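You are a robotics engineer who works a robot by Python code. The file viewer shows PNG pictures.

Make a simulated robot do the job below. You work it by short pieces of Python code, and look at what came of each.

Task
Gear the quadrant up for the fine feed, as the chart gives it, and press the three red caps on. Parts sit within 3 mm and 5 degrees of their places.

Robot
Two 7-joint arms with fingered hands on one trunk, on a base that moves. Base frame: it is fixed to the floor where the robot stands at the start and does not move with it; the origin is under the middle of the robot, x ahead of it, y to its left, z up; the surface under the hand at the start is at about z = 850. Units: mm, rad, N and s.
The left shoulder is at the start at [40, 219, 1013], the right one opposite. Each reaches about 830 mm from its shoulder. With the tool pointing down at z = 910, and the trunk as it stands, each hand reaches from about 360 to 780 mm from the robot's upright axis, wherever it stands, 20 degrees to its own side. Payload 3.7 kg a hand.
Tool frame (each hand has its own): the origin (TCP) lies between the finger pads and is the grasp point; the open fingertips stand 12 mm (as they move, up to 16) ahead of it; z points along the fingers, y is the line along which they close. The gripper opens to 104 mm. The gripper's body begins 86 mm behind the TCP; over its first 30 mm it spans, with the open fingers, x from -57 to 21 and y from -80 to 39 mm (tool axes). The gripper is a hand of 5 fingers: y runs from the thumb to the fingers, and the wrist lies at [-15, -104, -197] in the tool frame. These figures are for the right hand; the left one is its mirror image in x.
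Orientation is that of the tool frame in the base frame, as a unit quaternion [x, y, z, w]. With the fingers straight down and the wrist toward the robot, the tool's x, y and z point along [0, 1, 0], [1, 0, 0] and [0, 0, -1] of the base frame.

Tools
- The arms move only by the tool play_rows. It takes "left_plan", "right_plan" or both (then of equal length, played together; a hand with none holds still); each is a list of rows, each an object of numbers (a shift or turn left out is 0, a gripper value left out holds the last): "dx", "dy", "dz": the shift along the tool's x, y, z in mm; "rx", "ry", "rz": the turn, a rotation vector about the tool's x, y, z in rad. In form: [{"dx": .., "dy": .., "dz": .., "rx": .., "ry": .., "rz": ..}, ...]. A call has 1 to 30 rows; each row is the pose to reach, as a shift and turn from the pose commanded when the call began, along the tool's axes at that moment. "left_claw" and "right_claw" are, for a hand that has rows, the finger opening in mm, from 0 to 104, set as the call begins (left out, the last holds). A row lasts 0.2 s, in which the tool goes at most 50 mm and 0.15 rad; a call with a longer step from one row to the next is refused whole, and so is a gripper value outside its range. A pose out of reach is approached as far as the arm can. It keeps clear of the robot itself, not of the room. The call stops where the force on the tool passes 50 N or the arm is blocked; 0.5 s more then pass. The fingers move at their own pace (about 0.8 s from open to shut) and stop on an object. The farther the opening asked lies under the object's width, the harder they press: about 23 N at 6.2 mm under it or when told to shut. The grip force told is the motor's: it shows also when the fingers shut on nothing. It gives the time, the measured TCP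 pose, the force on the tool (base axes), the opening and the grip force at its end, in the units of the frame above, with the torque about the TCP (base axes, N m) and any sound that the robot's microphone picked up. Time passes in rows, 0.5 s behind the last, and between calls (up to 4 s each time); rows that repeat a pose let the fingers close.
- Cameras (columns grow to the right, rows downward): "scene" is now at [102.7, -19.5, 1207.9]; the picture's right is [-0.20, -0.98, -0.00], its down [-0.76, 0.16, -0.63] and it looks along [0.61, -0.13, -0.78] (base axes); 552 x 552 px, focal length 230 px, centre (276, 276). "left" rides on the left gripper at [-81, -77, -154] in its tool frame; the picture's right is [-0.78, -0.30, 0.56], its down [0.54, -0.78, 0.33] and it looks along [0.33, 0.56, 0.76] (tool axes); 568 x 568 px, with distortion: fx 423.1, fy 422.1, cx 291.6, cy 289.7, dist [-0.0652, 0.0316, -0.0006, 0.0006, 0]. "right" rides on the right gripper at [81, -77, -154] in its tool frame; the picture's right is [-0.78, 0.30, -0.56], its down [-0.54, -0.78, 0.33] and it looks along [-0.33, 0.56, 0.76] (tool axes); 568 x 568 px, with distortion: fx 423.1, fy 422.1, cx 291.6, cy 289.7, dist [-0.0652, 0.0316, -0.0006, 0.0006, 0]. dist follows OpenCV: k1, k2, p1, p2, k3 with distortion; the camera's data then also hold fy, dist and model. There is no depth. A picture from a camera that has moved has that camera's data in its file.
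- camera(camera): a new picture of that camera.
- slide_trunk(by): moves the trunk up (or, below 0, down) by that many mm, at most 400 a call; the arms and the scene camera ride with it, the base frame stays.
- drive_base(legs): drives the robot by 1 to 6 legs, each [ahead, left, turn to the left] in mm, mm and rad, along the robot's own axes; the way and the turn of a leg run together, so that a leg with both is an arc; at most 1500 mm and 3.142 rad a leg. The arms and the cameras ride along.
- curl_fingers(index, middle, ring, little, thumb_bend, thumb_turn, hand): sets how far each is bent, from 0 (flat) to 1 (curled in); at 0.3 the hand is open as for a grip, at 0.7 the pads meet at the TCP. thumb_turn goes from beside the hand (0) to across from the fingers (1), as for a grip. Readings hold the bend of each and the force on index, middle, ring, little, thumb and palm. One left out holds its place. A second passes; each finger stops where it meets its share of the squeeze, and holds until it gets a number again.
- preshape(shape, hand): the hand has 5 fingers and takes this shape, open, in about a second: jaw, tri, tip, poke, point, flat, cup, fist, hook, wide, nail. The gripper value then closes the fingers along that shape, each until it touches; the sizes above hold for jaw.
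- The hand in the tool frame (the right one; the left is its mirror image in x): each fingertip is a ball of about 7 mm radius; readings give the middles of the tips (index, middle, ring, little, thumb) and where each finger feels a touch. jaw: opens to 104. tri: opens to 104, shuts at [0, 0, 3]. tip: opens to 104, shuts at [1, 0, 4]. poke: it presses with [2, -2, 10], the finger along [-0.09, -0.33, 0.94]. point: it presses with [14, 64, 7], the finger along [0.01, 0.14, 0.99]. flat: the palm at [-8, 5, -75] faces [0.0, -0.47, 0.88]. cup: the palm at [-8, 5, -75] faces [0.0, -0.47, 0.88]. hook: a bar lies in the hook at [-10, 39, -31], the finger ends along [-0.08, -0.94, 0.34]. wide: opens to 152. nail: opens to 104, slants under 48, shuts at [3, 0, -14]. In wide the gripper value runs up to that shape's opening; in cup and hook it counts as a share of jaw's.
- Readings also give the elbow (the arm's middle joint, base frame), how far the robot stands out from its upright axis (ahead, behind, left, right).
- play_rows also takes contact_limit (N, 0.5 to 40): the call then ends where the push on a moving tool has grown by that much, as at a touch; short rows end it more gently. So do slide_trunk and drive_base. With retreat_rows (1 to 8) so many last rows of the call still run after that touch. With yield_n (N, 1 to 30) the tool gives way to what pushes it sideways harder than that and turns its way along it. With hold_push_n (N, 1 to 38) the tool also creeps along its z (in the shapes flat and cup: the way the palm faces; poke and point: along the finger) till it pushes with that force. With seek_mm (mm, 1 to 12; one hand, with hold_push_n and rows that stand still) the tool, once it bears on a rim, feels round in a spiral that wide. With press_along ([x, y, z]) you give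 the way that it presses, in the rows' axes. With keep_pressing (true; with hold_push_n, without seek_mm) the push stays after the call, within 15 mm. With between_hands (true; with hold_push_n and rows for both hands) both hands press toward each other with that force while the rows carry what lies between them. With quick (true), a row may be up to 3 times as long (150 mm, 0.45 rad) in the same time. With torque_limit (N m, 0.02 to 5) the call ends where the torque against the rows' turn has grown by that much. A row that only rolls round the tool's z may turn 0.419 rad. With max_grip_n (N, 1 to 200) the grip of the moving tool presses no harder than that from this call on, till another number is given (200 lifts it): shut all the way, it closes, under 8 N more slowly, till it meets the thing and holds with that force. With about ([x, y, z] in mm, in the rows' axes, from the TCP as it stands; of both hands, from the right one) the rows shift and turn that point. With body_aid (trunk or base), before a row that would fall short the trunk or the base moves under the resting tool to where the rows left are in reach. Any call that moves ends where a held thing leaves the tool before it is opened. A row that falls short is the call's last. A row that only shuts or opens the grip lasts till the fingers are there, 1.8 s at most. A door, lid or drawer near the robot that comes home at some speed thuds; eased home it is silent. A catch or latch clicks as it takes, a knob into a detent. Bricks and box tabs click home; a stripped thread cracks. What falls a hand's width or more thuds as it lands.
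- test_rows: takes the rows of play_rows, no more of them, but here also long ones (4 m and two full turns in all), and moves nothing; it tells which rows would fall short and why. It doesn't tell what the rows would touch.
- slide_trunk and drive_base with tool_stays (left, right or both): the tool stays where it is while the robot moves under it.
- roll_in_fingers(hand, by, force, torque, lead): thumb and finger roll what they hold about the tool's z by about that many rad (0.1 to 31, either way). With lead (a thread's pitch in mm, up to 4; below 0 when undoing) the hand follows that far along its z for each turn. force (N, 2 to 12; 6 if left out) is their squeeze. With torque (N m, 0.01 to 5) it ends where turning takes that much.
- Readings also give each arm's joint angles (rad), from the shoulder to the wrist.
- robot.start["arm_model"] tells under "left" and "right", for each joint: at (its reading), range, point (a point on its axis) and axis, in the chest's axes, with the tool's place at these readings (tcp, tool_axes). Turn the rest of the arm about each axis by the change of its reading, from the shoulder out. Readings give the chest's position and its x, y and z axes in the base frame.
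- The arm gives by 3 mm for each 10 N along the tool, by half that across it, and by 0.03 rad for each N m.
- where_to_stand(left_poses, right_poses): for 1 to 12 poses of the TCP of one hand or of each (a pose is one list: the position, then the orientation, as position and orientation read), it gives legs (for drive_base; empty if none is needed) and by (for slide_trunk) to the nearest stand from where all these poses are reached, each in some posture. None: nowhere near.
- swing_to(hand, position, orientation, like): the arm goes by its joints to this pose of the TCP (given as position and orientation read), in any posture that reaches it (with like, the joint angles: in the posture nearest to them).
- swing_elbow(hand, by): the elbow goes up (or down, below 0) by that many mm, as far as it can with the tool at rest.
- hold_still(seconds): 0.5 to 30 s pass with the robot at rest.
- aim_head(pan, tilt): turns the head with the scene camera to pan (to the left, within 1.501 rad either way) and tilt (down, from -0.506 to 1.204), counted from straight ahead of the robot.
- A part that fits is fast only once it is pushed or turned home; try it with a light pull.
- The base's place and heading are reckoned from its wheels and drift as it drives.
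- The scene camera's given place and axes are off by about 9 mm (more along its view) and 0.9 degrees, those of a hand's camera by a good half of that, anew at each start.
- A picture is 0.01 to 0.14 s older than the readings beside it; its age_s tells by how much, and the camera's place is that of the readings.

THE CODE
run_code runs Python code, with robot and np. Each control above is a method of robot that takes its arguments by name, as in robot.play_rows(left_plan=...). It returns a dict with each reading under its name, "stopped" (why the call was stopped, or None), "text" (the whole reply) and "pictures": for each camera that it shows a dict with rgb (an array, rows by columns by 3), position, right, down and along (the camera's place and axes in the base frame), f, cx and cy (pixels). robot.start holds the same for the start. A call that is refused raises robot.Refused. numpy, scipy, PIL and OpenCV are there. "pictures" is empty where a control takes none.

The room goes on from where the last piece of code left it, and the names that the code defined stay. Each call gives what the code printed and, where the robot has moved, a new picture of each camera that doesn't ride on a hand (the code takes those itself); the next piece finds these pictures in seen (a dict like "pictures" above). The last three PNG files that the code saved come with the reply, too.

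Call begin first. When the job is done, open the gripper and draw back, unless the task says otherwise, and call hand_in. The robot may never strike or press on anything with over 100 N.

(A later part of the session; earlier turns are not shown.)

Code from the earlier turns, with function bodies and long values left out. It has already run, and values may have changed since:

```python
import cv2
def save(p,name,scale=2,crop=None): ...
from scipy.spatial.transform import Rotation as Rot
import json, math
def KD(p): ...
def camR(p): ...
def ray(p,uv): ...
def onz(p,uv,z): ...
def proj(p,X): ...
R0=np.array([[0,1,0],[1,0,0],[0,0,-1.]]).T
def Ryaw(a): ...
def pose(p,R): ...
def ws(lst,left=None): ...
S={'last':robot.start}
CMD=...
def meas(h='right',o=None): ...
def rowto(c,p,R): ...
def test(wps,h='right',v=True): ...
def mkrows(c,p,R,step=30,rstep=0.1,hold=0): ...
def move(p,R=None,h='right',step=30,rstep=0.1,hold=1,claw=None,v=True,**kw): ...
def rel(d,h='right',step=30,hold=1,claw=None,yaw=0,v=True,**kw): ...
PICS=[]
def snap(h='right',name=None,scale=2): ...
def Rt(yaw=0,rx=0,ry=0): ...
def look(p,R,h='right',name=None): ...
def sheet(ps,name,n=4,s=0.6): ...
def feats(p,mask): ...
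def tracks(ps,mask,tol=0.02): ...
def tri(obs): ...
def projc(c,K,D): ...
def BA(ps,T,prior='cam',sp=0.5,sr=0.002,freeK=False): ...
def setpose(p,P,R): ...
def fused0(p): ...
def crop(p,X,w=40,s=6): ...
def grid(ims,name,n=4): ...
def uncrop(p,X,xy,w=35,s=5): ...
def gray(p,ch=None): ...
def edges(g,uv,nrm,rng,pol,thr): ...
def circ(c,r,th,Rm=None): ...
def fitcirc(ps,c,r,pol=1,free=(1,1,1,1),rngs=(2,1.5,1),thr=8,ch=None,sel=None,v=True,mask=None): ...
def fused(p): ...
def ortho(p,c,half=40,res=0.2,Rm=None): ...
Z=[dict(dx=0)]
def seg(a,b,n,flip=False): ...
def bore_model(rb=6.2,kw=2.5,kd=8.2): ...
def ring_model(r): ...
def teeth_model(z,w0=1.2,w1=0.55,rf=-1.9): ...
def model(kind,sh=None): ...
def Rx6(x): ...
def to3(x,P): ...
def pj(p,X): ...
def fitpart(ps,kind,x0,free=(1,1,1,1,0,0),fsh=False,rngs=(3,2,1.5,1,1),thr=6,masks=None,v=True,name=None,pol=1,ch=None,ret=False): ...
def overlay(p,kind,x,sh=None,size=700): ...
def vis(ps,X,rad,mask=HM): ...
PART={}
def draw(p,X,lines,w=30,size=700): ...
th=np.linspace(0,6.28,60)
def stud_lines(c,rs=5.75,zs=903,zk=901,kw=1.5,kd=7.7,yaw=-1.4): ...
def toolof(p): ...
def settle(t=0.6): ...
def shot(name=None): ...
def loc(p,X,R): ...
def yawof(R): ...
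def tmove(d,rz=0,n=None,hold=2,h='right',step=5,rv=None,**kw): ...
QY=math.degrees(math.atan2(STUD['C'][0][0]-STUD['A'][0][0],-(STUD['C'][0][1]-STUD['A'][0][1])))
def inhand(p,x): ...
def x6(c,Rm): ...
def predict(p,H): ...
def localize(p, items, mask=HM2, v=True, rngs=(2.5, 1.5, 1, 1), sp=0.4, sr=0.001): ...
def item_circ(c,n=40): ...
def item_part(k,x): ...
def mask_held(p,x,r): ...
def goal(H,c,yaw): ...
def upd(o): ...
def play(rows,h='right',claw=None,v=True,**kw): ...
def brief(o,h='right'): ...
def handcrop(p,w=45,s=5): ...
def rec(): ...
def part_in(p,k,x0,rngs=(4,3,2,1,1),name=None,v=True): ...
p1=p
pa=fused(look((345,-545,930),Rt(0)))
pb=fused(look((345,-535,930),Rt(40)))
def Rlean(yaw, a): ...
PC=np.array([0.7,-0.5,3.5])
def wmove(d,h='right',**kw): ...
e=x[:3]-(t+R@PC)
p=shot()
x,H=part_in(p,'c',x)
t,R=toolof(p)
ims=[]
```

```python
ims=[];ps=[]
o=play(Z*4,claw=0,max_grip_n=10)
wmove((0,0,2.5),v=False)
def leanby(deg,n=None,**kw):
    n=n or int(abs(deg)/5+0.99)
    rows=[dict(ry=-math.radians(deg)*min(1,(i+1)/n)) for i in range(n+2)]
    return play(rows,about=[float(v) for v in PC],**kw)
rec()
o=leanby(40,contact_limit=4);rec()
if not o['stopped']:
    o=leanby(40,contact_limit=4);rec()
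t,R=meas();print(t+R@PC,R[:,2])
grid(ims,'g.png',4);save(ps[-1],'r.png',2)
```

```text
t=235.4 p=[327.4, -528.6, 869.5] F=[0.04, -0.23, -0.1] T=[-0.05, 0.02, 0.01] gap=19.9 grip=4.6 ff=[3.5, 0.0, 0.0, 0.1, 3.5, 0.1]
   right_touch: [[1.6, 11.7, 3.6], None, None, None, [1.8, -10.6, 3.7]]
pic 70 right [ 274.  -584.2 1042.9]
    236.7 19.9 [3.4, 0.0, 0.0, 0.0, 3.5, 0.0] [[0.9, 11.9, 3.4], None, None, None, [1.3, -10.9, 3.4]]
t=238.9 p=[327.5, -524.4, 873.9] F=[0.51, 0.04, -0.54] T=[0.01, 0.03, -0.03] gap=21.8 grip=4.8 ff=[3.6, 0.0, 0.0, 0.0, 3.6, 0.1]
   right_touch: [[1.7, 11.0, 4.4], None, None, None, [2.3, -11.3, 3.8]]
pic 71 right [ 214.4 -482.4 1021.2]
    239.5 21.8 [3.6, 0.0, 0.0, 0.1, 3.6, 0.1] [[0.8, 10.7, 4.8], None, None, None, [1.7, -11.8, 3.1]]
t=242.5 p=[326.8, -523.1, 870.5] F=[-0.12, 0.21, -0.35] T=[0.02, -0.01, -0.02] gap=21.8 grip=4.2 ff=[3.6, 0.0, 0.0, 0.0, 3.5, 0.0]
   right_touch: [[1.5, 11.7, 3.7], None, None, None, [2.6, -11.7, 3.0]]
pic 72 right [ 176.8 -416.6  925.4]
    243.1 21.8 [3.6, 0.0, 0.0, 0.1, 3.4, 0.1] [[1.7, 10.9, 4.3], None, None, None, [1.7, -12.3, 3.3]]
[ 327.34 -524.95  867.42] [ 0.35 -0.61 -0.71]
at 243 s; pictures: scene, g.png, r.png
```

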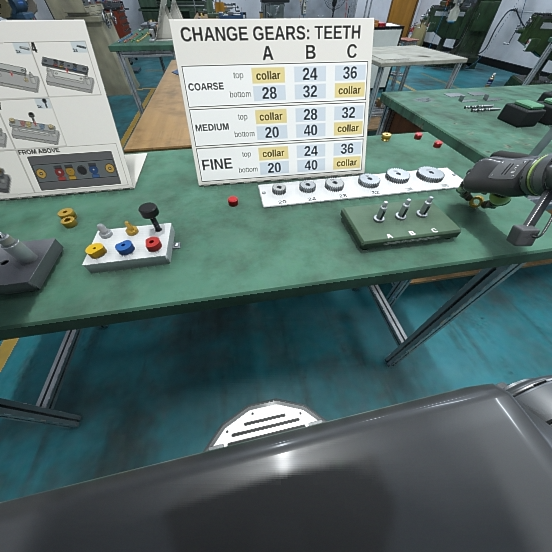

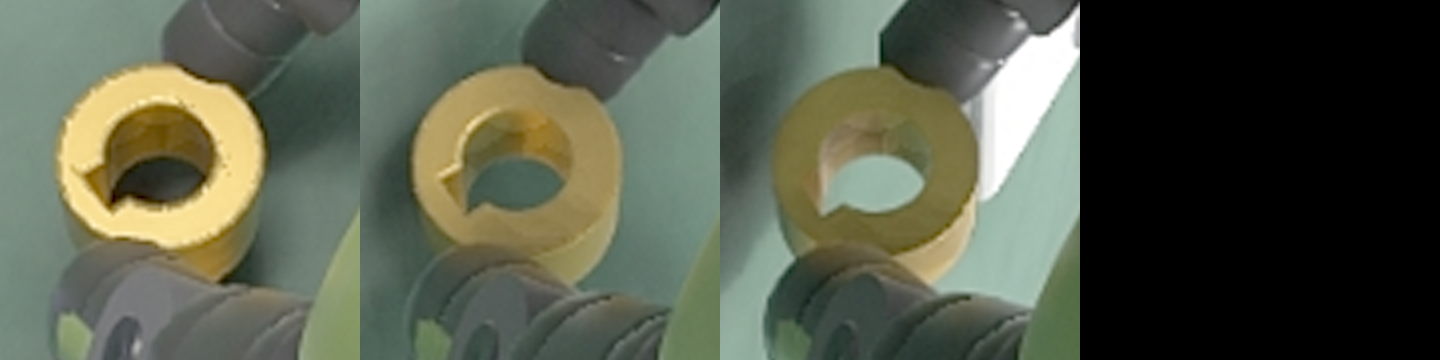

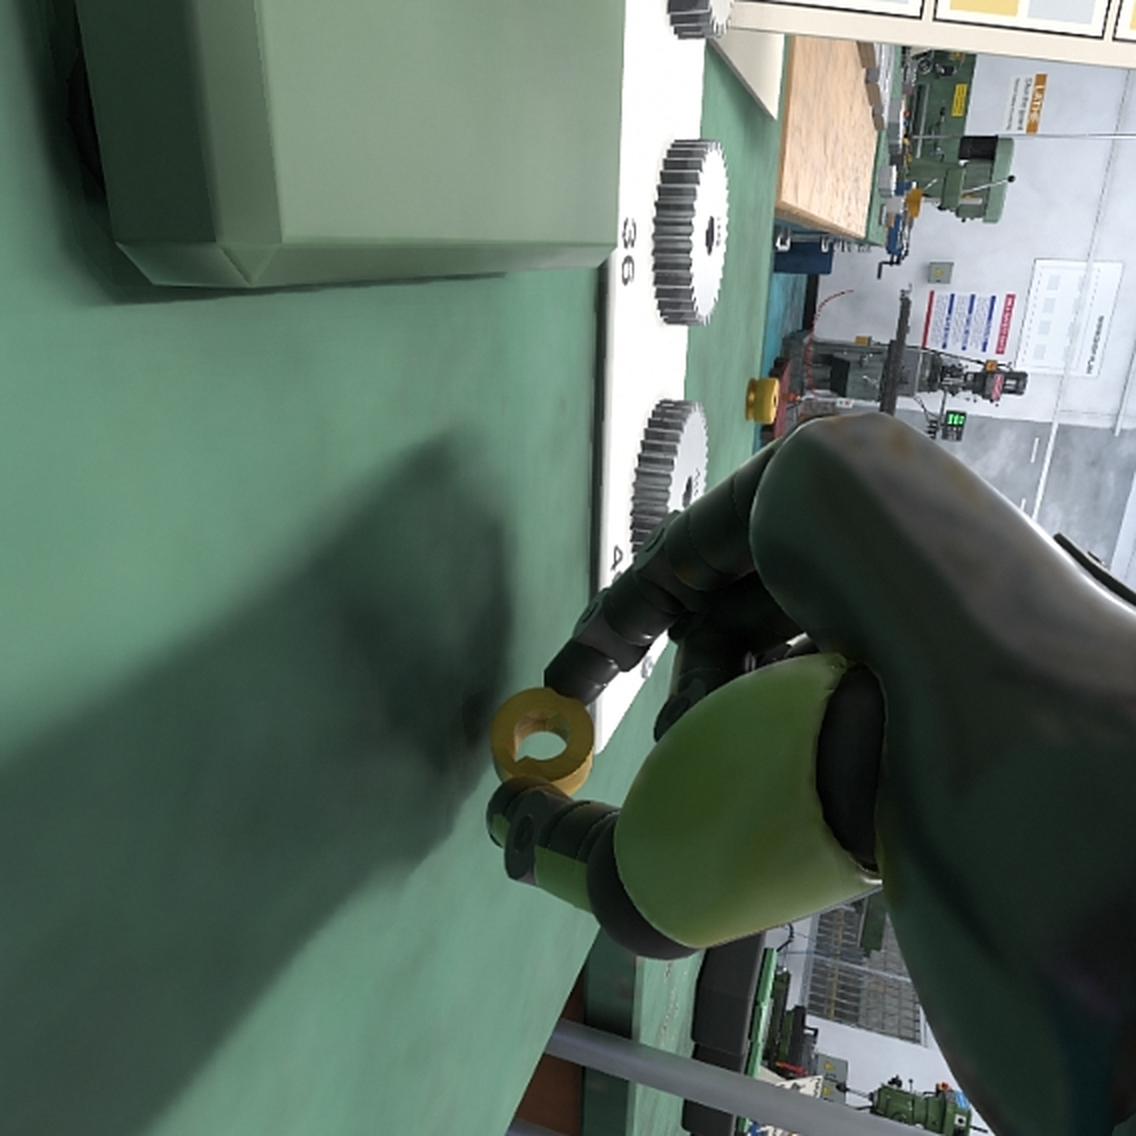

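```python
ims=[];ps=[]
o=leanby(8,contact_limit=4);rec()
o=wmove((0,0,-9),step=0.75,hold=0,contact_limit=1.5);rec()
t,R=meas();print(t+R@PC,R[:,2])
grid(ims,'g.png',4);save(ps[-1],'r.png',2)
```

```text
t=244.0 p=[327.7, -522.2, 871.2] F=[0.26, 0.8, -0.26] T=[0.0, -0.02, 0.0] gap=21.8 grip=4.2 ff=[3.6, 0.0, 0.0, 0.1, 3.6, 0.1]
   right_touch: [[1.1, 11.1, 4.4], None, None, None, [1.2, -12.4, 2.7]]
pic 73 right [ 174.3 -411.8  899.7]
    244.6 21.8 [3.6, 0.0, 0.0, 0.1, 3.5, 0.0] [[1.2, 11.1, 4.6], None, None, None, [2.2, -12.4, 3.5]]
t=247.4 p=[325.9, -522.8, 864.3] F=[0.1, 0.0, 1.3] T=[0.01, 0.0, 0.0] gap=20.5 grip=5.4 ff=[4.0, 0.0, 0.0, 0.0, 4.3, 0.0]
   right_touch: [[1.0, 10.8, 3.3], None, None, None, [0.8, -10.5, 3.2]]
   stopped in row 12 (right hand): the force on the tool changed by as much as was asked; the commanded pose now lies on the row's line, as far along as the tool got
pic 74 right [ 171.6 -411.8  896.2]
    248.1 18.2 [3.5, 0.1, 0.0, 0.0, 3.9, 0.1] [[-0.7, 11.0, 3.6], None, None, None, [1.0, -11.2, 3.5]]
[ 326.85 -525.09  861.82] [ 0.4  -0.69 -0.61]
at 248 s; pictures: scene, g.png, r.png
```

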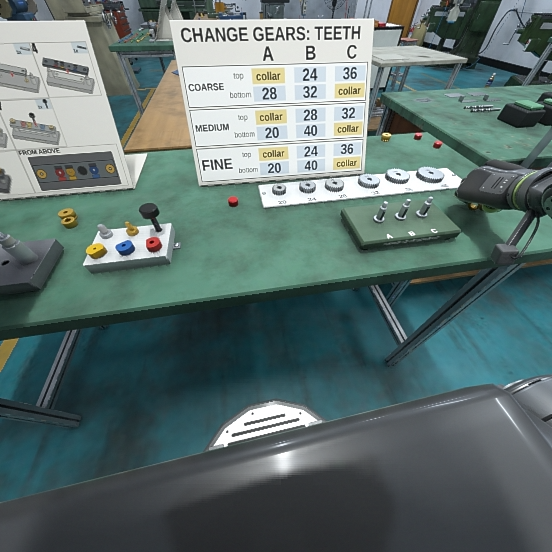

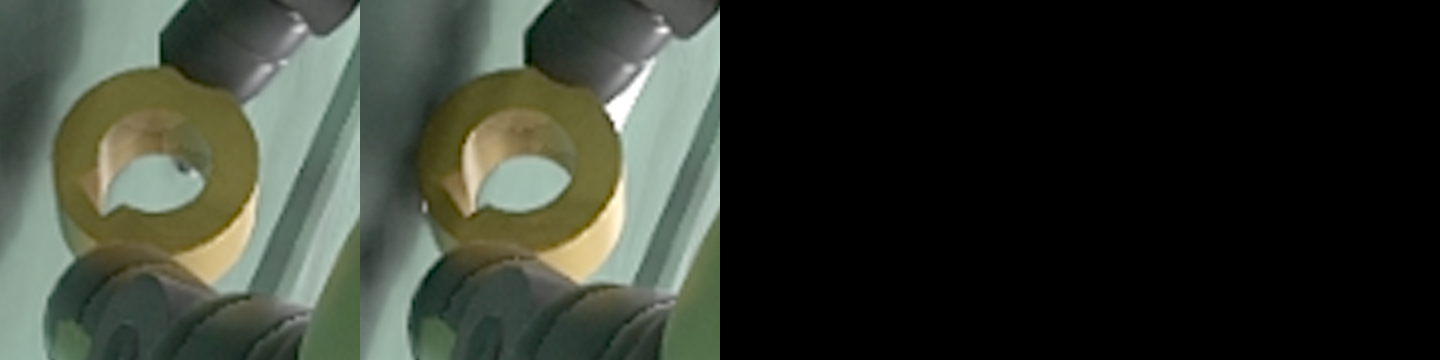

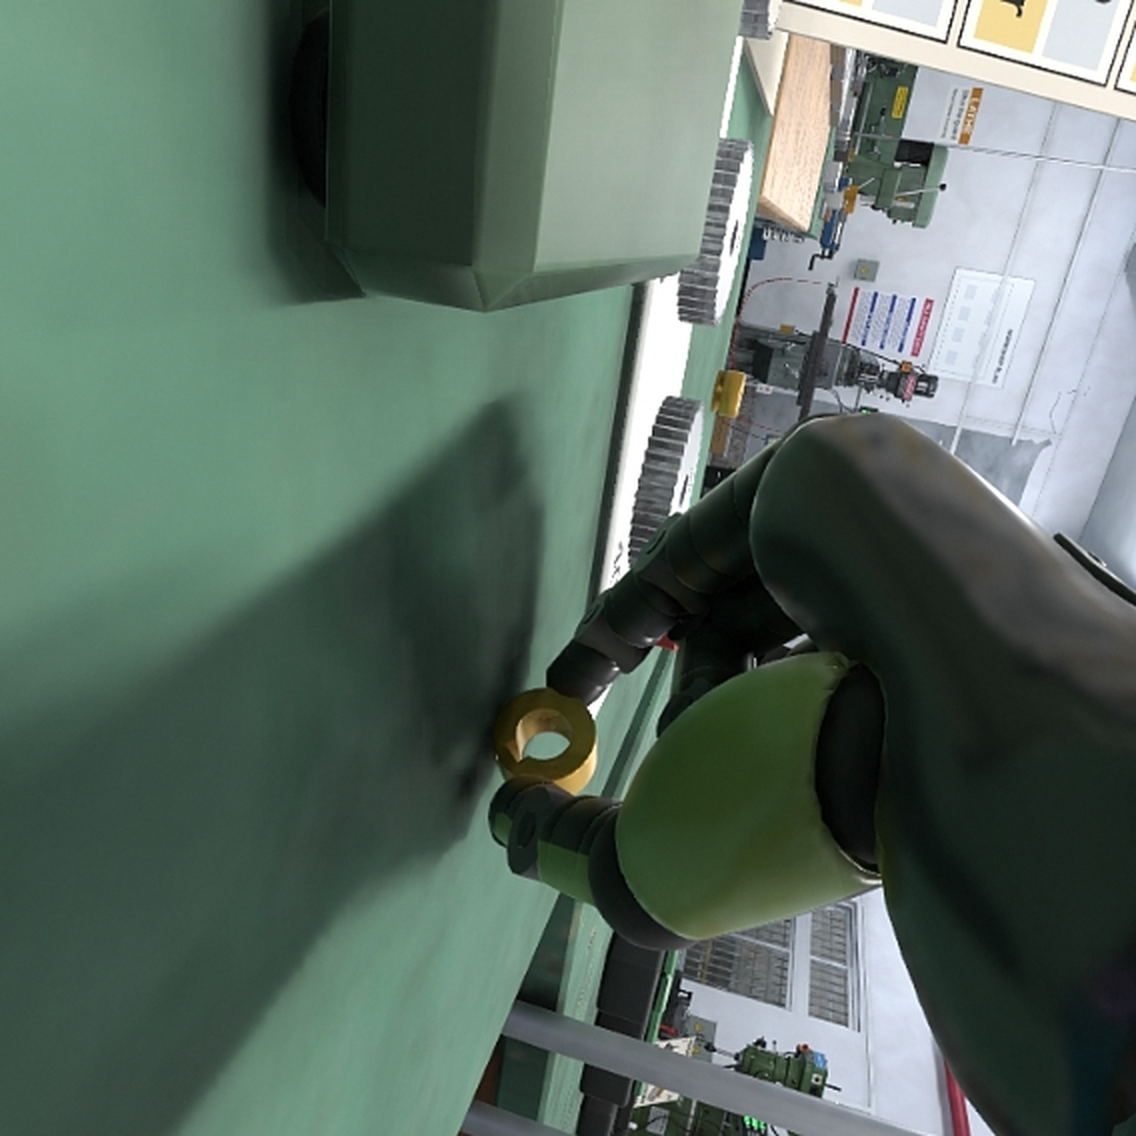

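```python
ims=[];ps=[]
o=play(Z*5,claw=32);rec();settle(1);rec()
wmove((1.5,-2.6,1),v=False);rec()
o=leanby(-44,contact_limit=3);rec()
grid(ims,'g.png',4);save(ps[-1],'r.png',2)
t,R=meas();print(t+R@PC,R[:,2])
```

```text
t=249.8 p=[326.2, -522.9, 864.2] F=[-0.16, -0.04, 0.35] T=[-0.05, 0.0, 0.05] gap=31.0 grip=0.0 ff=[0.1, 0.1, 0.0, 0.0, 0.0, 0.0]
pic 75 right [ 171.8 -411.9  895.9]
    250.4 31.0 [0.0, 0.1, 0.0, 0.1, 0.0, 0.0] None
pic 76 right [ 171.8 -411.9  896. ]
    252.1 31.0 [0.0, 0.0, 0.0, 0.0, 0.0, 0.0] None
pic 77 right [ 174.6 -415.4  894.6]
    253.3 31.0 [0.0, 0.0, 0.0, 0.0, 0.1, 0.0] None
t=255.7 p=[329.9, -527.4, 866.8] F=[0.51, 0.32, 0.24] T=[0.02, -0.02, -0.03] gap=31.0 grip=0.0 ff=[0.0, 0.0, 0.0, 0.1, 0.0, 0.1]
pic 78 right [ 210.7 -476.2 1007.1]
    256.3 31.0 [0.1, 0.0, 0.1, 0.0, 0.0, 0.0] None
[ 329.49 -527.52  863.53] [ 0.08 -0.13 -0.99]
at 256 s; pictures: scene, g.png, r.png
```

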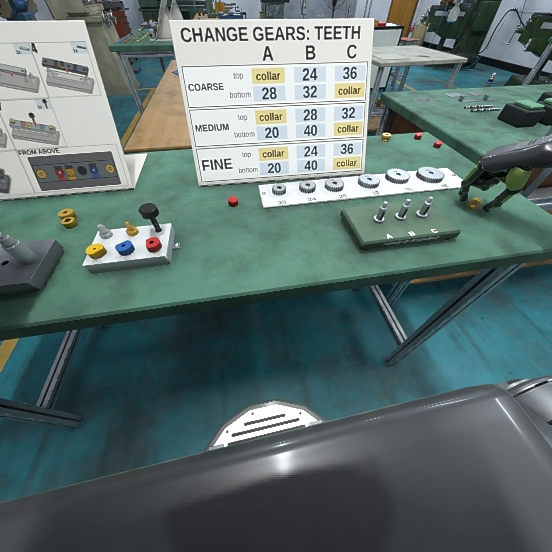

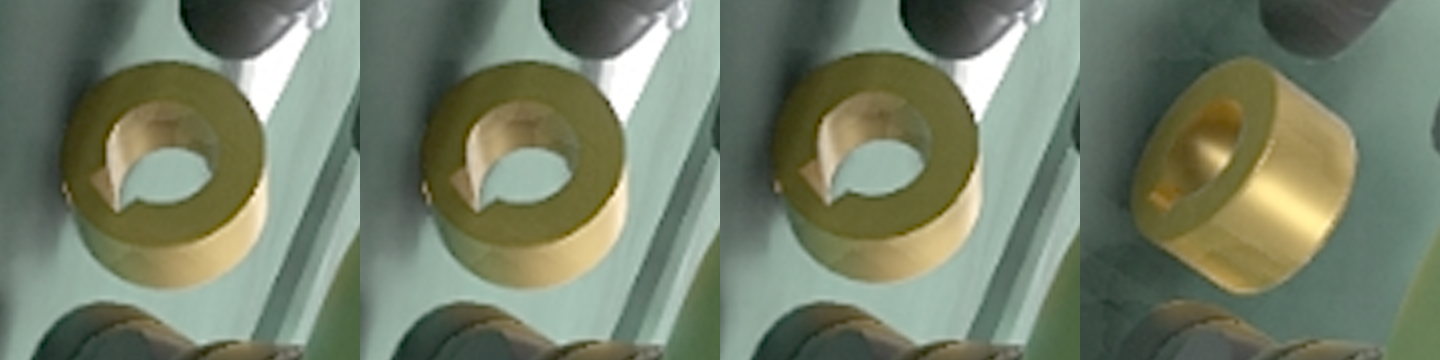

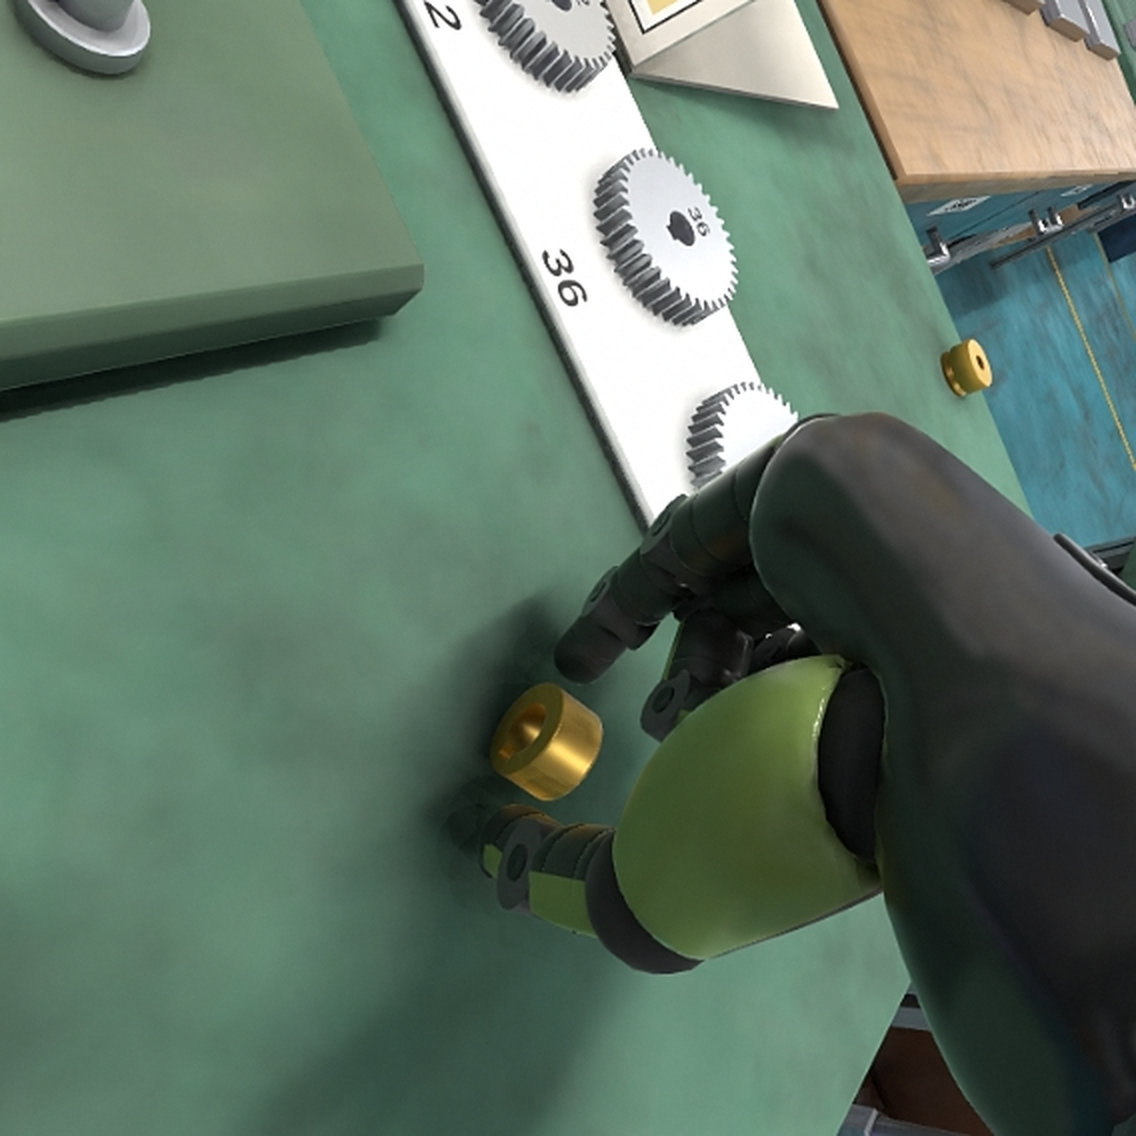

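```python
ims=[];ps=[]
o=leanby(-43,contact_limit=3);rec()
p=ps[-1];t,R=toolof(p);print(t+R@PC,R[:,2])
pA=fused(PICS[78]);cen=tri([(pA,(274,370.5)),(p,pj(p,t+R@PC)[0])])
ax=np.array([0.5,-0.866,0]);Rm=np.array([[0.866,0.5,0],[0,0,1],ax]).T
c0=np.array([328.8,-526.8,862.6])
L=[circ(c0+s*ax,12,th,Rm) for s in(-6,6)]
grid([draw(pA,c0,L+[np.array([toolof(pA)[0]+toolof(pA)[1]@PC])],45),draw(p,c0,L+[np.array([t+R@PC])],45)],'g.png',2)
```

```text
t=259.6 p=[330.1, -529.6, 865.5] F=[-0.17, 0.11, 0.08] T=[0.0, 0.02, 0.0] gap=31.0 grip=0.0 ff=[0.1, 0.1, 0.0, 0.0, 0.0, 0.0]
pic 79 right [ 273.5 -584.9 1039.2]
    260.2 31.0 [0.0, 0.1, 0.1, 0.0, 0.0, 0.0] None
[ 328.85 -527.61  863.09] [-0.28  0.49 -0.83]
at 260 s; pictures: scene, g.png
```

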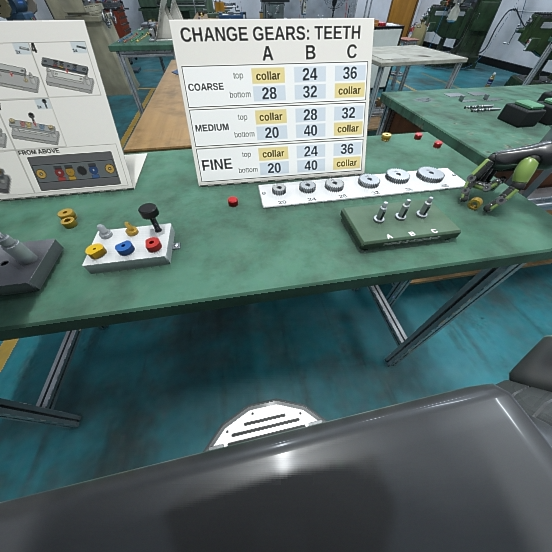

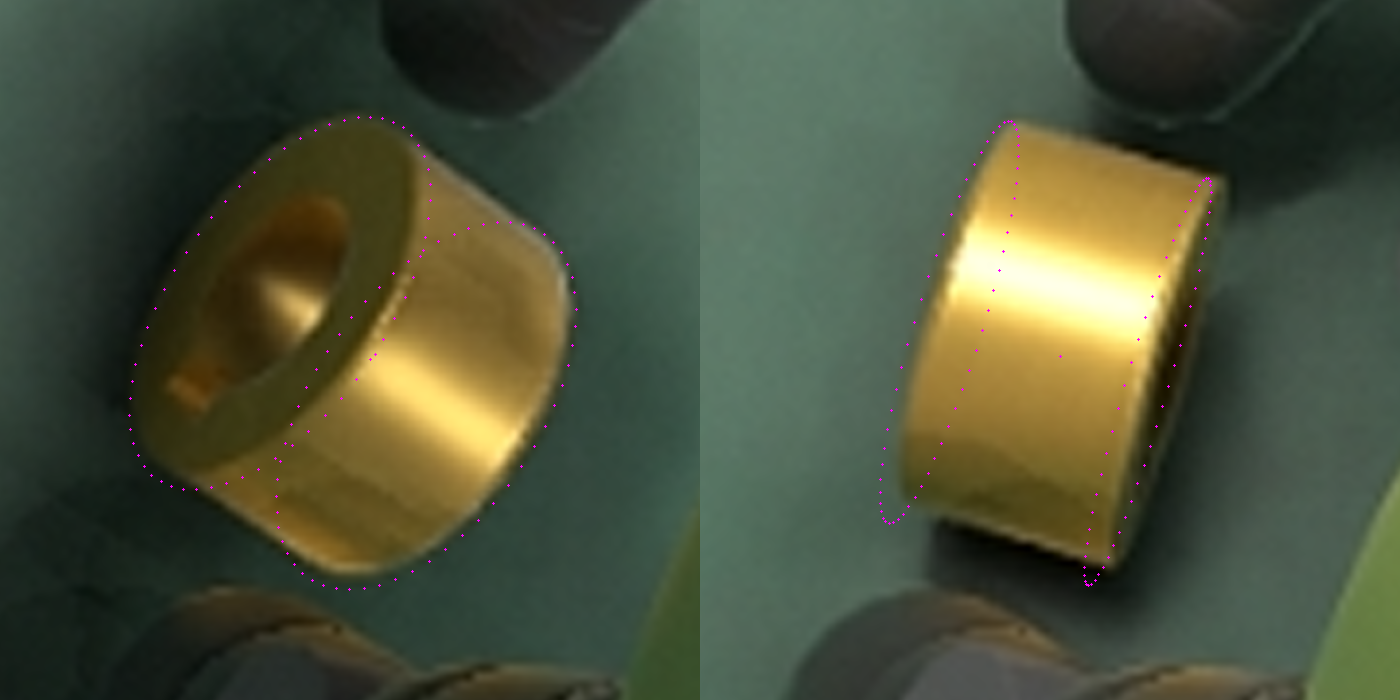

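```python
ims=[];ps=[]
wmove((0.5*1.8+0.7,-0.866*1.8+0.5,-0.3),v=False)
o=play(Z*9,claw=0,max_grip_n=10);rec()
wmove((0,0,6),v=False)
o=leanby(44,contact_limit=4);rec()
assert not o['stopped']
o=leanby(43,contact_limit=4);rec()
assert not o['stopped']
o=wmove((0,0,-12),step=0.75,hold=0,contact_limit=1.5);rec()
t,R=meas();print(t+R@PC,R[:,2])
grid(ims,'g.png',4);save(ps[-1],'r.png',2)
```

```text
t=263.4 p=[333.0, -530.7, 864.8] F=[0.07, 0.02, 0.02] T=[0.02, 0.03, 0.03] gap=17.1 grip=10.1 ff=[10.3, 0.0, 0.0, 0.1, 10.3, 0.0]
   right_touch: [[0.0, 12.1, 4.6], None, None, None, [-0.3, -10.4, 3.9]]
pic 80 right [ 276.3 -586.2 1038.5]
    264.0 17.1 [10.3, 0.0, 0.1, 0.0, 10.3, 0.1] [[-0.1, 11.7, 4.1], None, None, None, [-0.1, -10.0, 4.2]]
t=267.6 p=[331.5, -528.5, 873.1] F=[-0.06, 0.18, -0.22] T=[0.01, -0.03, -0.01] gap=17.1 grip=9.6 ff=[10.1, 0.1, 0.1, 0.0, 10.0, 0.1]
   right_touch: [[-0.3, 12.0, 3.5], None, None, None, [-0.4, -10.6, 4.5]]
pic 81 right [ 212.1 -473.2 1011.7]
    268.2 17.1 [10.0, 0.0, 0.0, 0.0, 10.2, 0.1] [[-0.4, 12.3, 4.1], None, None, None, [0.0, -10.1, 4.7]]
t=271.4 p=[331.5, -527.0, 870.7] F=[0.07, -0.08, -0.26] T=[0.0, 0.06, 0.02] gap=16.3 grip=10.1 ff=[9.6, 0.0, 0.0, 0.0, 9.6, 0.1]
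   right_touch: [[0.0, 12.0, 4.6], None, None, None, [-1.2, -9.9, 2.7]]
pic 82 right [ 177.4 -415.7  900.2]
    272.0 16.6 [9.9, 0.1, 0.0, 0.1, 9.9, 0.1] [[0.4, 13.4, 3.9], None, None, None, [-0.2, -10.4, 3.1]]
t=275.3 p=[330.7, -526.3, 860.5] F=[0.7, 0.7, 0.5] T=[0.01, 0.0, -0.01] gap=17.2 grip=10.3 ff=[10.3, 0.0, 0.1, 0.1, 10.5, 0.1]
   right_touch: [[-0.6, 11.9, 4.4], None, None, None, [-0.4, -9.9, 3.3]]
pic 83 right [ 177.5 -413.4  889.1]
    275.9 16.6 [9.9, 0.0, 0.0, 0.1, 9.9, 0.0] [[0.0, 12.1, 3.7], None, None, None, [-1.4, -10.9, 4.1]]
[ 331.45 -528.6   857.73] [ 0.4  -0.69 -0.6 ]
at 276 s; pictures: scene, g.png, r.png
```

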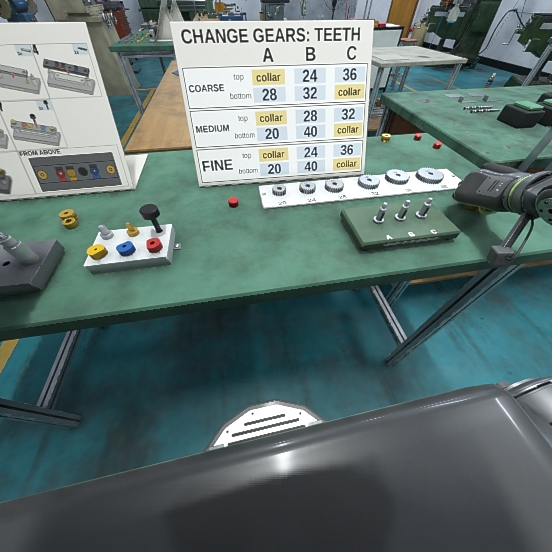

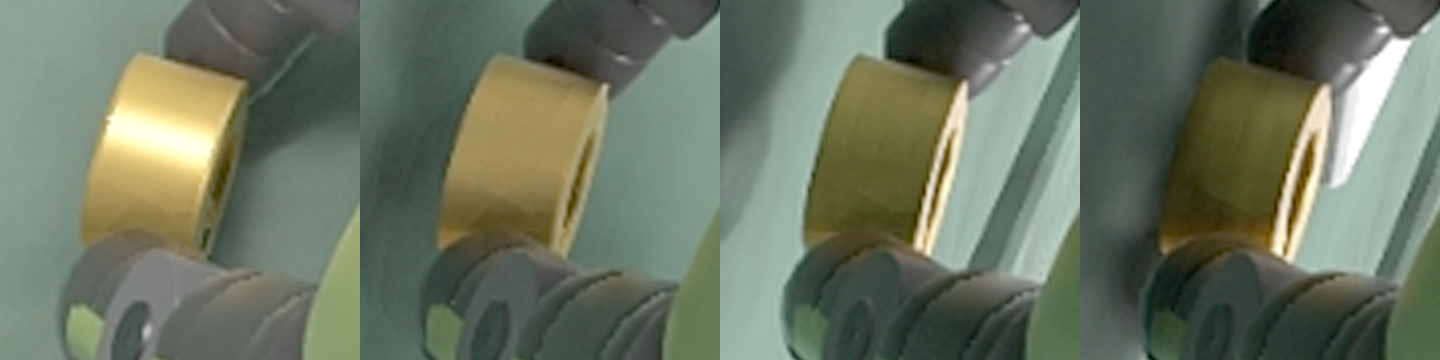

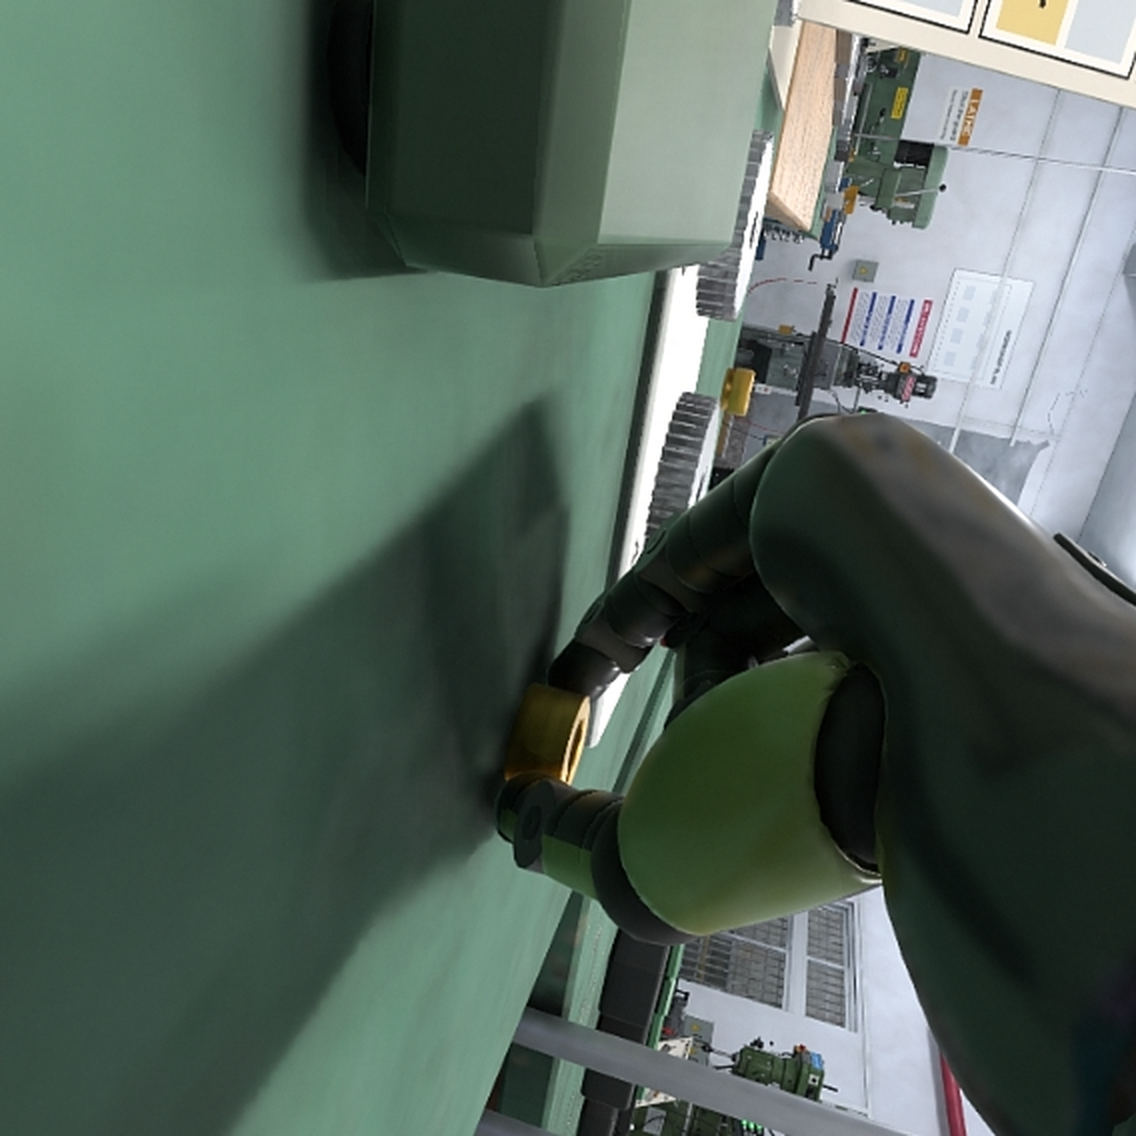

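```python
o=play(Z*5,claw=40,v=False)
wmove((0,0,40),step=10,v=False)
move((335,-530,915),Ryaw(30),v=False)
pa=fused(look((345,-545,915),Ryaw(30)))
def findpart(ps,k,c,yaws,rngs=(4,3,2,1,1),masks=None):
    best=None
    for a in yaws:
        x,s=fitpart(ps,k,np.r_[c,a,0,0],free=(1,1,0,1,0,0),rngs=rngs,v=False,ret=True,masks=masks)
        if best is None or s>best[1]:best=(x,s)
    print(k,best);return best[0]
x=findpart([pa],'c',(331,-528,862.7),range(40,101,10));PART['c1']=x
grid([overlay(pa,'c',x),ortho(pa,x[:3],17.5,0.05)],'g.png',2)
```

```text
pic 84 right [ 236.3 -510.5 1068.7]
c (array([ 332.68, -528.76,  862.7 ,   60.1 ,    0.  ,    0.  ]), np.float64(95.98830736470407))
at 284 s; pictures: scene, g.png
```

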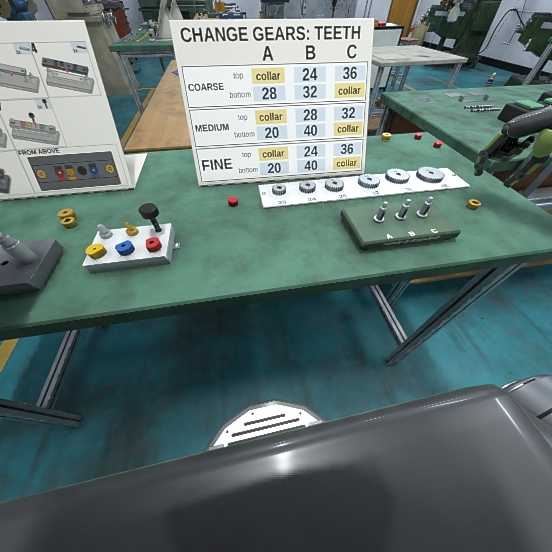

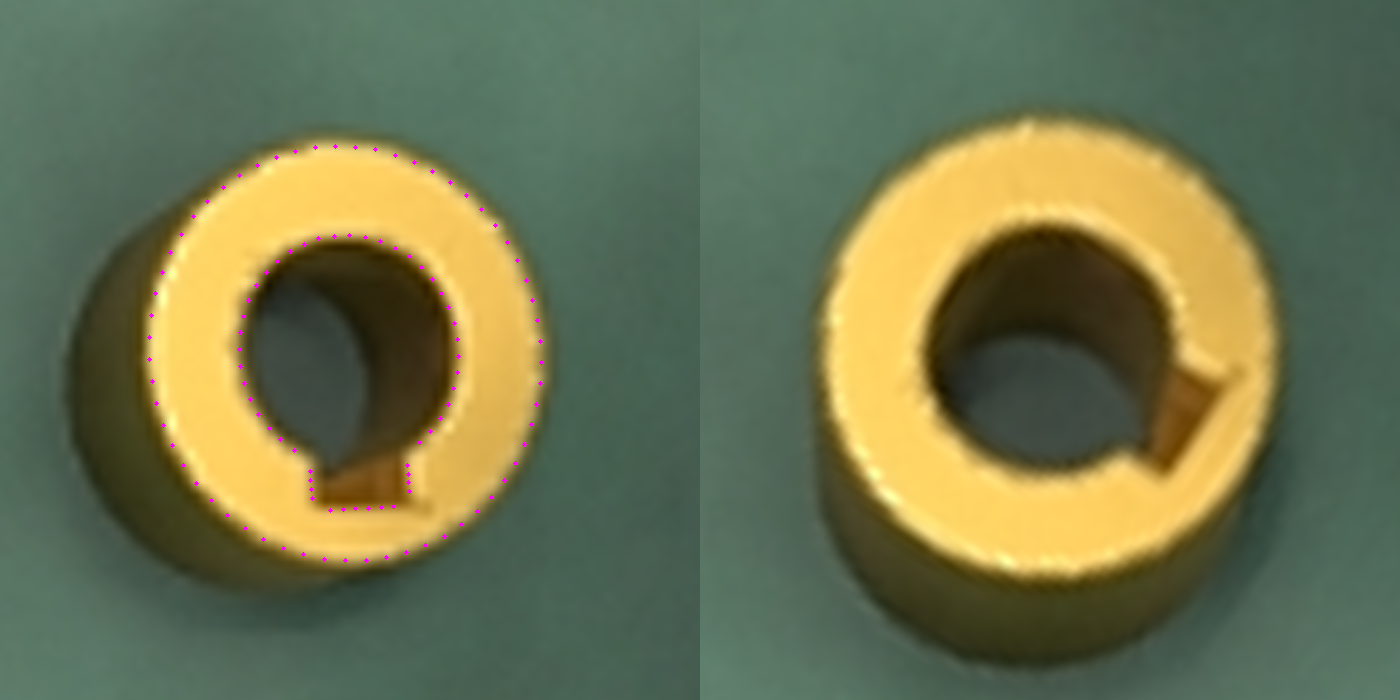

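```python
RAD={20:16.5,24:19.5,36:28.5,40:31.5,'c':12,'cap':9}
def pick_down(k,x,yaw,shape='tri',y0=0.5,opn=8,hi=35):
    D=2*RAD[k]
    if S['last']['right_shape']!=shape: upd(robot.preshape(shape=shape,hand='right'))
    move(np.r_[x[:2],x[2]+hi],Ryaw(yaw),claw=D+opn+6,v=False)
    move(np.r_[x[:2],x[2]+14],Ryaw(yaw),step=10,v=False)
    p=shot();x,H=part_in(p,k,x,rngs=(3,2,1.5,1,1));d=H[0];print('in tool',d)
    tmove((d[0],d[1]-y0,0),claw=D+opn,v=False)
    tmove((0,0,d[2]-2.5),step=4,contact_limit=3,v=False,hold=0)
    o=tmove((0,0,6),step=0.75,hold=0,contact_limit=2)
    p=shot();x,H=part_in(p,k,x,rngs=(3,2,1.5,1,1));print('in tool',H[0])
    return p,x
def close_lift(k,x,F,lift=6):
    global ims,ps
    ims=[];ps=[]
    o=play(Z*9,claw=0,max_grip_n=F,hold_push_n=2)
    rec(k);x,H=part_in(ps[-1],k,x,rngs=(3,2,1.5,1,1));print('closed',H[0],x6(H[0],R0@H[1])[3:])
    tmove((0,0,-lift),step=3,v=False);rec(k)
    settle(2);rec(k)
    for p in ps[1:]:
        xx,HH=part_in(p,k,predict(p,H),rngs=(3,2,1.5,1,1));print('lifted',HH[0],x6(HH[0],R0@HH[1])[3:])
    ims.append(cv2.resize(overlay(ps[-1],k,xx),ims[0].shape[:2]))
    grid(ims,'g.png',2)
    return HH
def rec(k=None):
    p=shot();ps.append(p);w,s=(45,7) if k in(None,'c','cap') else (63,5) if k<30 else (105,3)
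    ims.append(np.clip(255*(handcrop(p,w,s)/255.)**0.7,0,255).astype(np.uint8));o=S['last'];print('   ',o['clock'],o['right_finger_gap'],o['right_finger forces'],o.get('right_touch'),o.get('right_mean force'))
CMD['right']=meas();test([((300,-368,940),Ryaw(-26)),((300,-368,890),Ryaw(-26))])
p,x=pick_down('c',x,38)
H=close_lift('c',x,6)
```

```text
every row is in reach
right fingertips at the last pose, as now bent (base frame): [[325.0, -378.0, 887.0], [293.0, -371.0, 938.0], [283.0, -385.0, 946.0], [277.0, -394.0, 953.0], [275.0, -353.0, 888.0]]
pic 85 right [ 222.6 -511.8 1031.1]
c [ 332.89 -529.25  862.7    61.23    0.      0.  ]  n 108 mad 0.213
in tool [ 1.15 -1.06 14.94]
t=291.9 p=[332.3, -527.6, 861.9] F=[0.0, -0.2, 0.4] T=[0.0, 0.03, 0.0] gap=32.5 grip=0.1 ff=[0.1, 0.0, 0.1, 0.0, 0.4, 0.0]
   stopped in row 6 (right hand): the force on the tool changed by as much as was asked; the commanded pose now lies on the row's line, as far along as the tool got
pic 86 right [ 221.  -509.1 1016. ]
c [ 333.25 -527.45  862.7    60.46    0.      0.  ]  n 87 mad 0.193
in tool [-0.63  0.04 -0.39]
t=295.1 p=[332.6, -527.6, 862.1] F=[0.15, 0.36, 2.51] T=[-0.01, 0.02, -0.08] gap=15.6 grip=6.2 ff=[4.5, 3.4, 0.0, 0.1, 6.5, 0.0]
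   right_touch: [[6.3, 10.9, 7.0], [-5.7, 9.5, 3.8], None, None, [-0.6, -12.6, 3.4]]
pic 87 right [ 221.1 -509.1 1016.1]
    295.6 15.6 [4.3, 3.1, 0.0, 0.0, 6.8, 0.1] [[6.3, 10.6, 5.8], [-5.6, 9.8, 4.0], None, None, [-0.8, -13.2, 3.8]] [0.07, 1.08, 2.57]
c [ 333.7  -527.51  862.7    63.17    0.      0.  ]  n 86 mad 0.298
closed [-0.8   0.15 -0.18] [25.24  0.31  0.26]
pic 88 right [ 220.9 -510.7 1021.1]
    297.1 15.1 [2.9, 3.1, 0.0, 0.0, 5.7, 0.0] [[5.5, 7.7, 4.3], [-5.8, 9.8, 3.5], None, None, [-1.2, -11.5, 2.7]] [0.05, -0.2, -0.4]
pic 89 right [ 220.9 -510.7 1021.1]
    299.7 16.5 [2.4, 1.7, 0.0, 0.0, 4.0, 0.0] [[5.6, 7.7, 3.3], [-6.1, 9.1, 3.7], None, None, [0.2, -11.8, 2.4]] [-0.35, 0.16, -0.3]
c [ 333.14 -528.7   866.95   63.83   -0.12    0.12]  n 88 mad 0.289
lifted [-0.78 -0.02 -0.18] [25.9   0.31  0.26]
c [ 333.01 -528.83  866.96   61.85   -0.12    0.12]  n 87 mad 0.271
lifted [-0.8  -0.21 -0.18] [23.92  0.31  0.26]
at 300 s; pictures: scene, g.png
```

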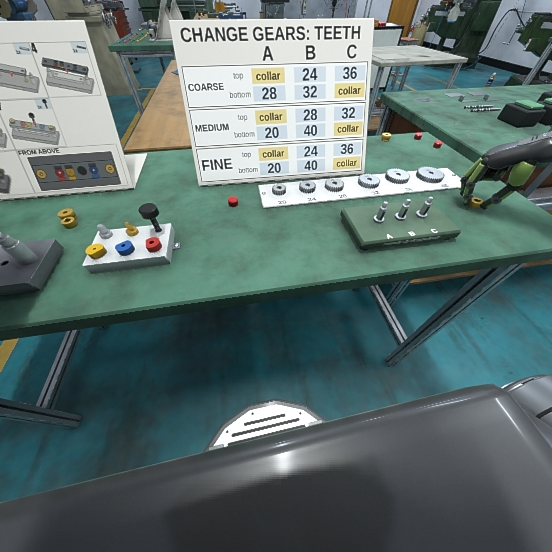

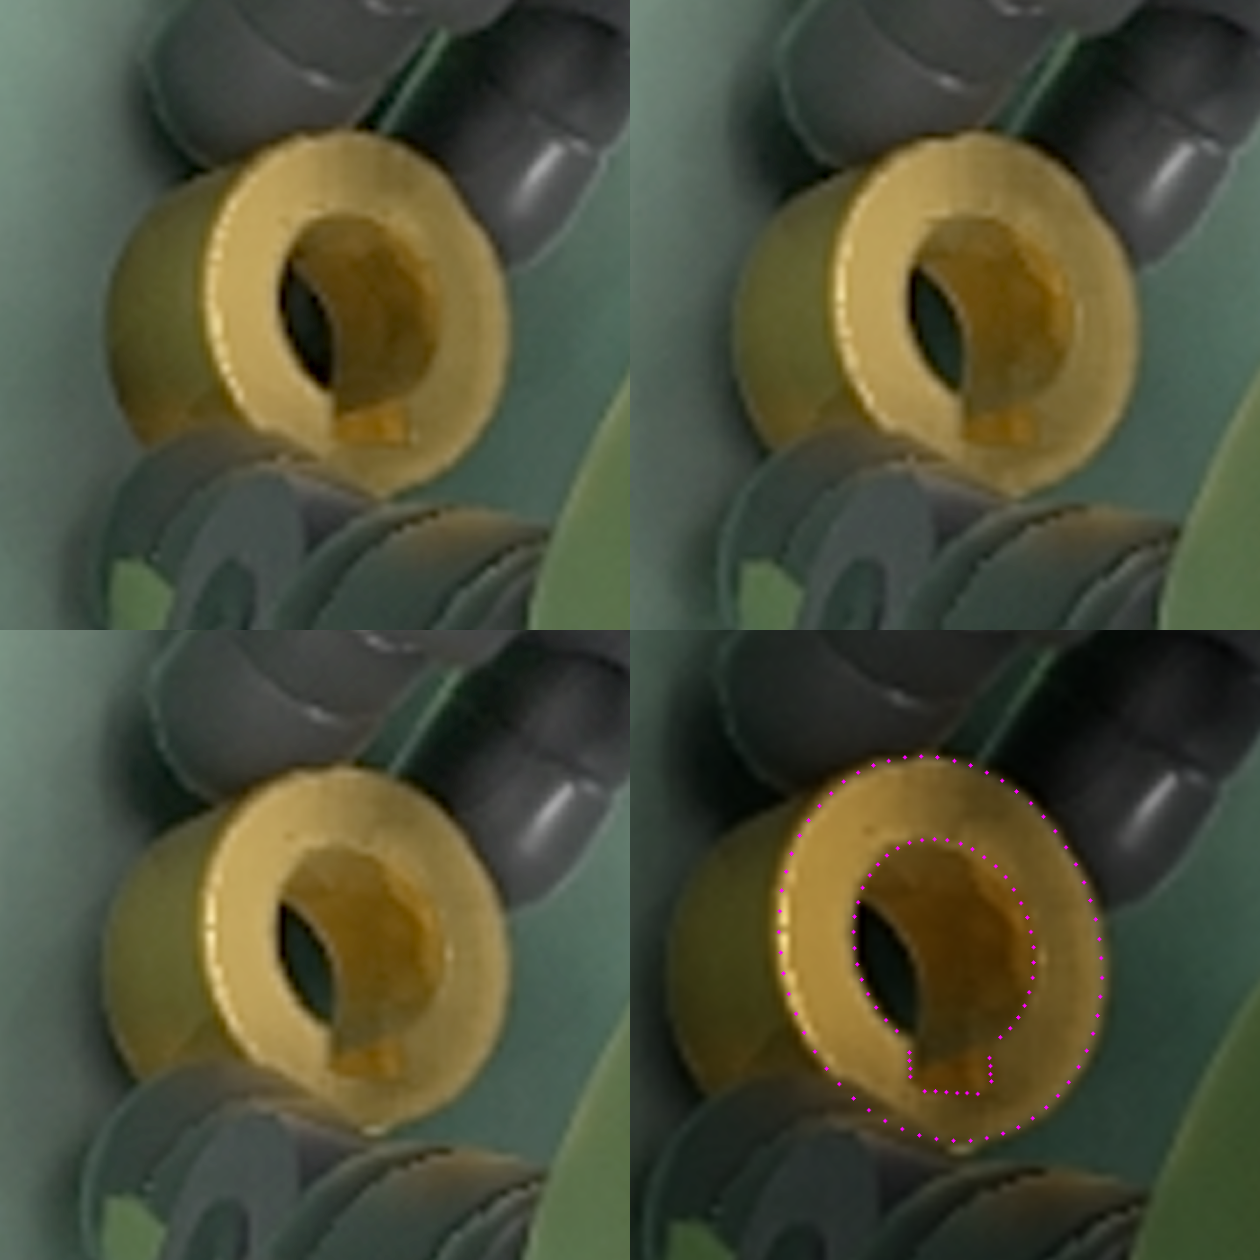

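```python
ims=[];ps=[]
t,R=goal(H,(320,-470,870),QY);move(t,R,step=10,rstep=0.08,v=False);rec()
settle(2);rec()
grid(ims,'g.png',2)
for p in ps:
    xx,HH=part_in(p,'c',predict(p,H),rngs=(3,2,1.5,1,1));print('lifted',HH[0],x6(HH[0],R0@HH[1])[3:])
```

```text
pic 90 right [ 284.6 -361.4 1025.6]
    303.5 14.1 [2.9, 2.1, 0.0, 0.0, 4.2, 0.0] [[6.3, 8.6, 3.7], [-4.2, 9.7, 4.3], None, None, [-0.9, -11.8, 2.8]] [-0.02, 0.04, 0.17]
pic 91 right [ 284.6 -361.5 1025.6]
    306.1 14.9 [3.2, 2.1, 0.0, 0.0, 4.4, 0.0] [[6.4, 8.7, 3.5], [-5.6, 10.6, 4.3], None, None, [-0.1, -12.3, 3.6]] [0.13, -0.24, -0.41]
c [ 319.51 -469.04  871.96    1.85    0.35    0.02]  n 80 mad 0.227
lifted [-0.56 -0.36 -0.18] [27.05  0.31  0.26]
c [ 319.88 -468.95  871.97    2.61    0.34    0.02]  n 79 mad 0.269
lifted [-0.28 -0.11 -0.18] [27.8   0.31  0.26]
at 306 s; pictures: scene, g.png
```

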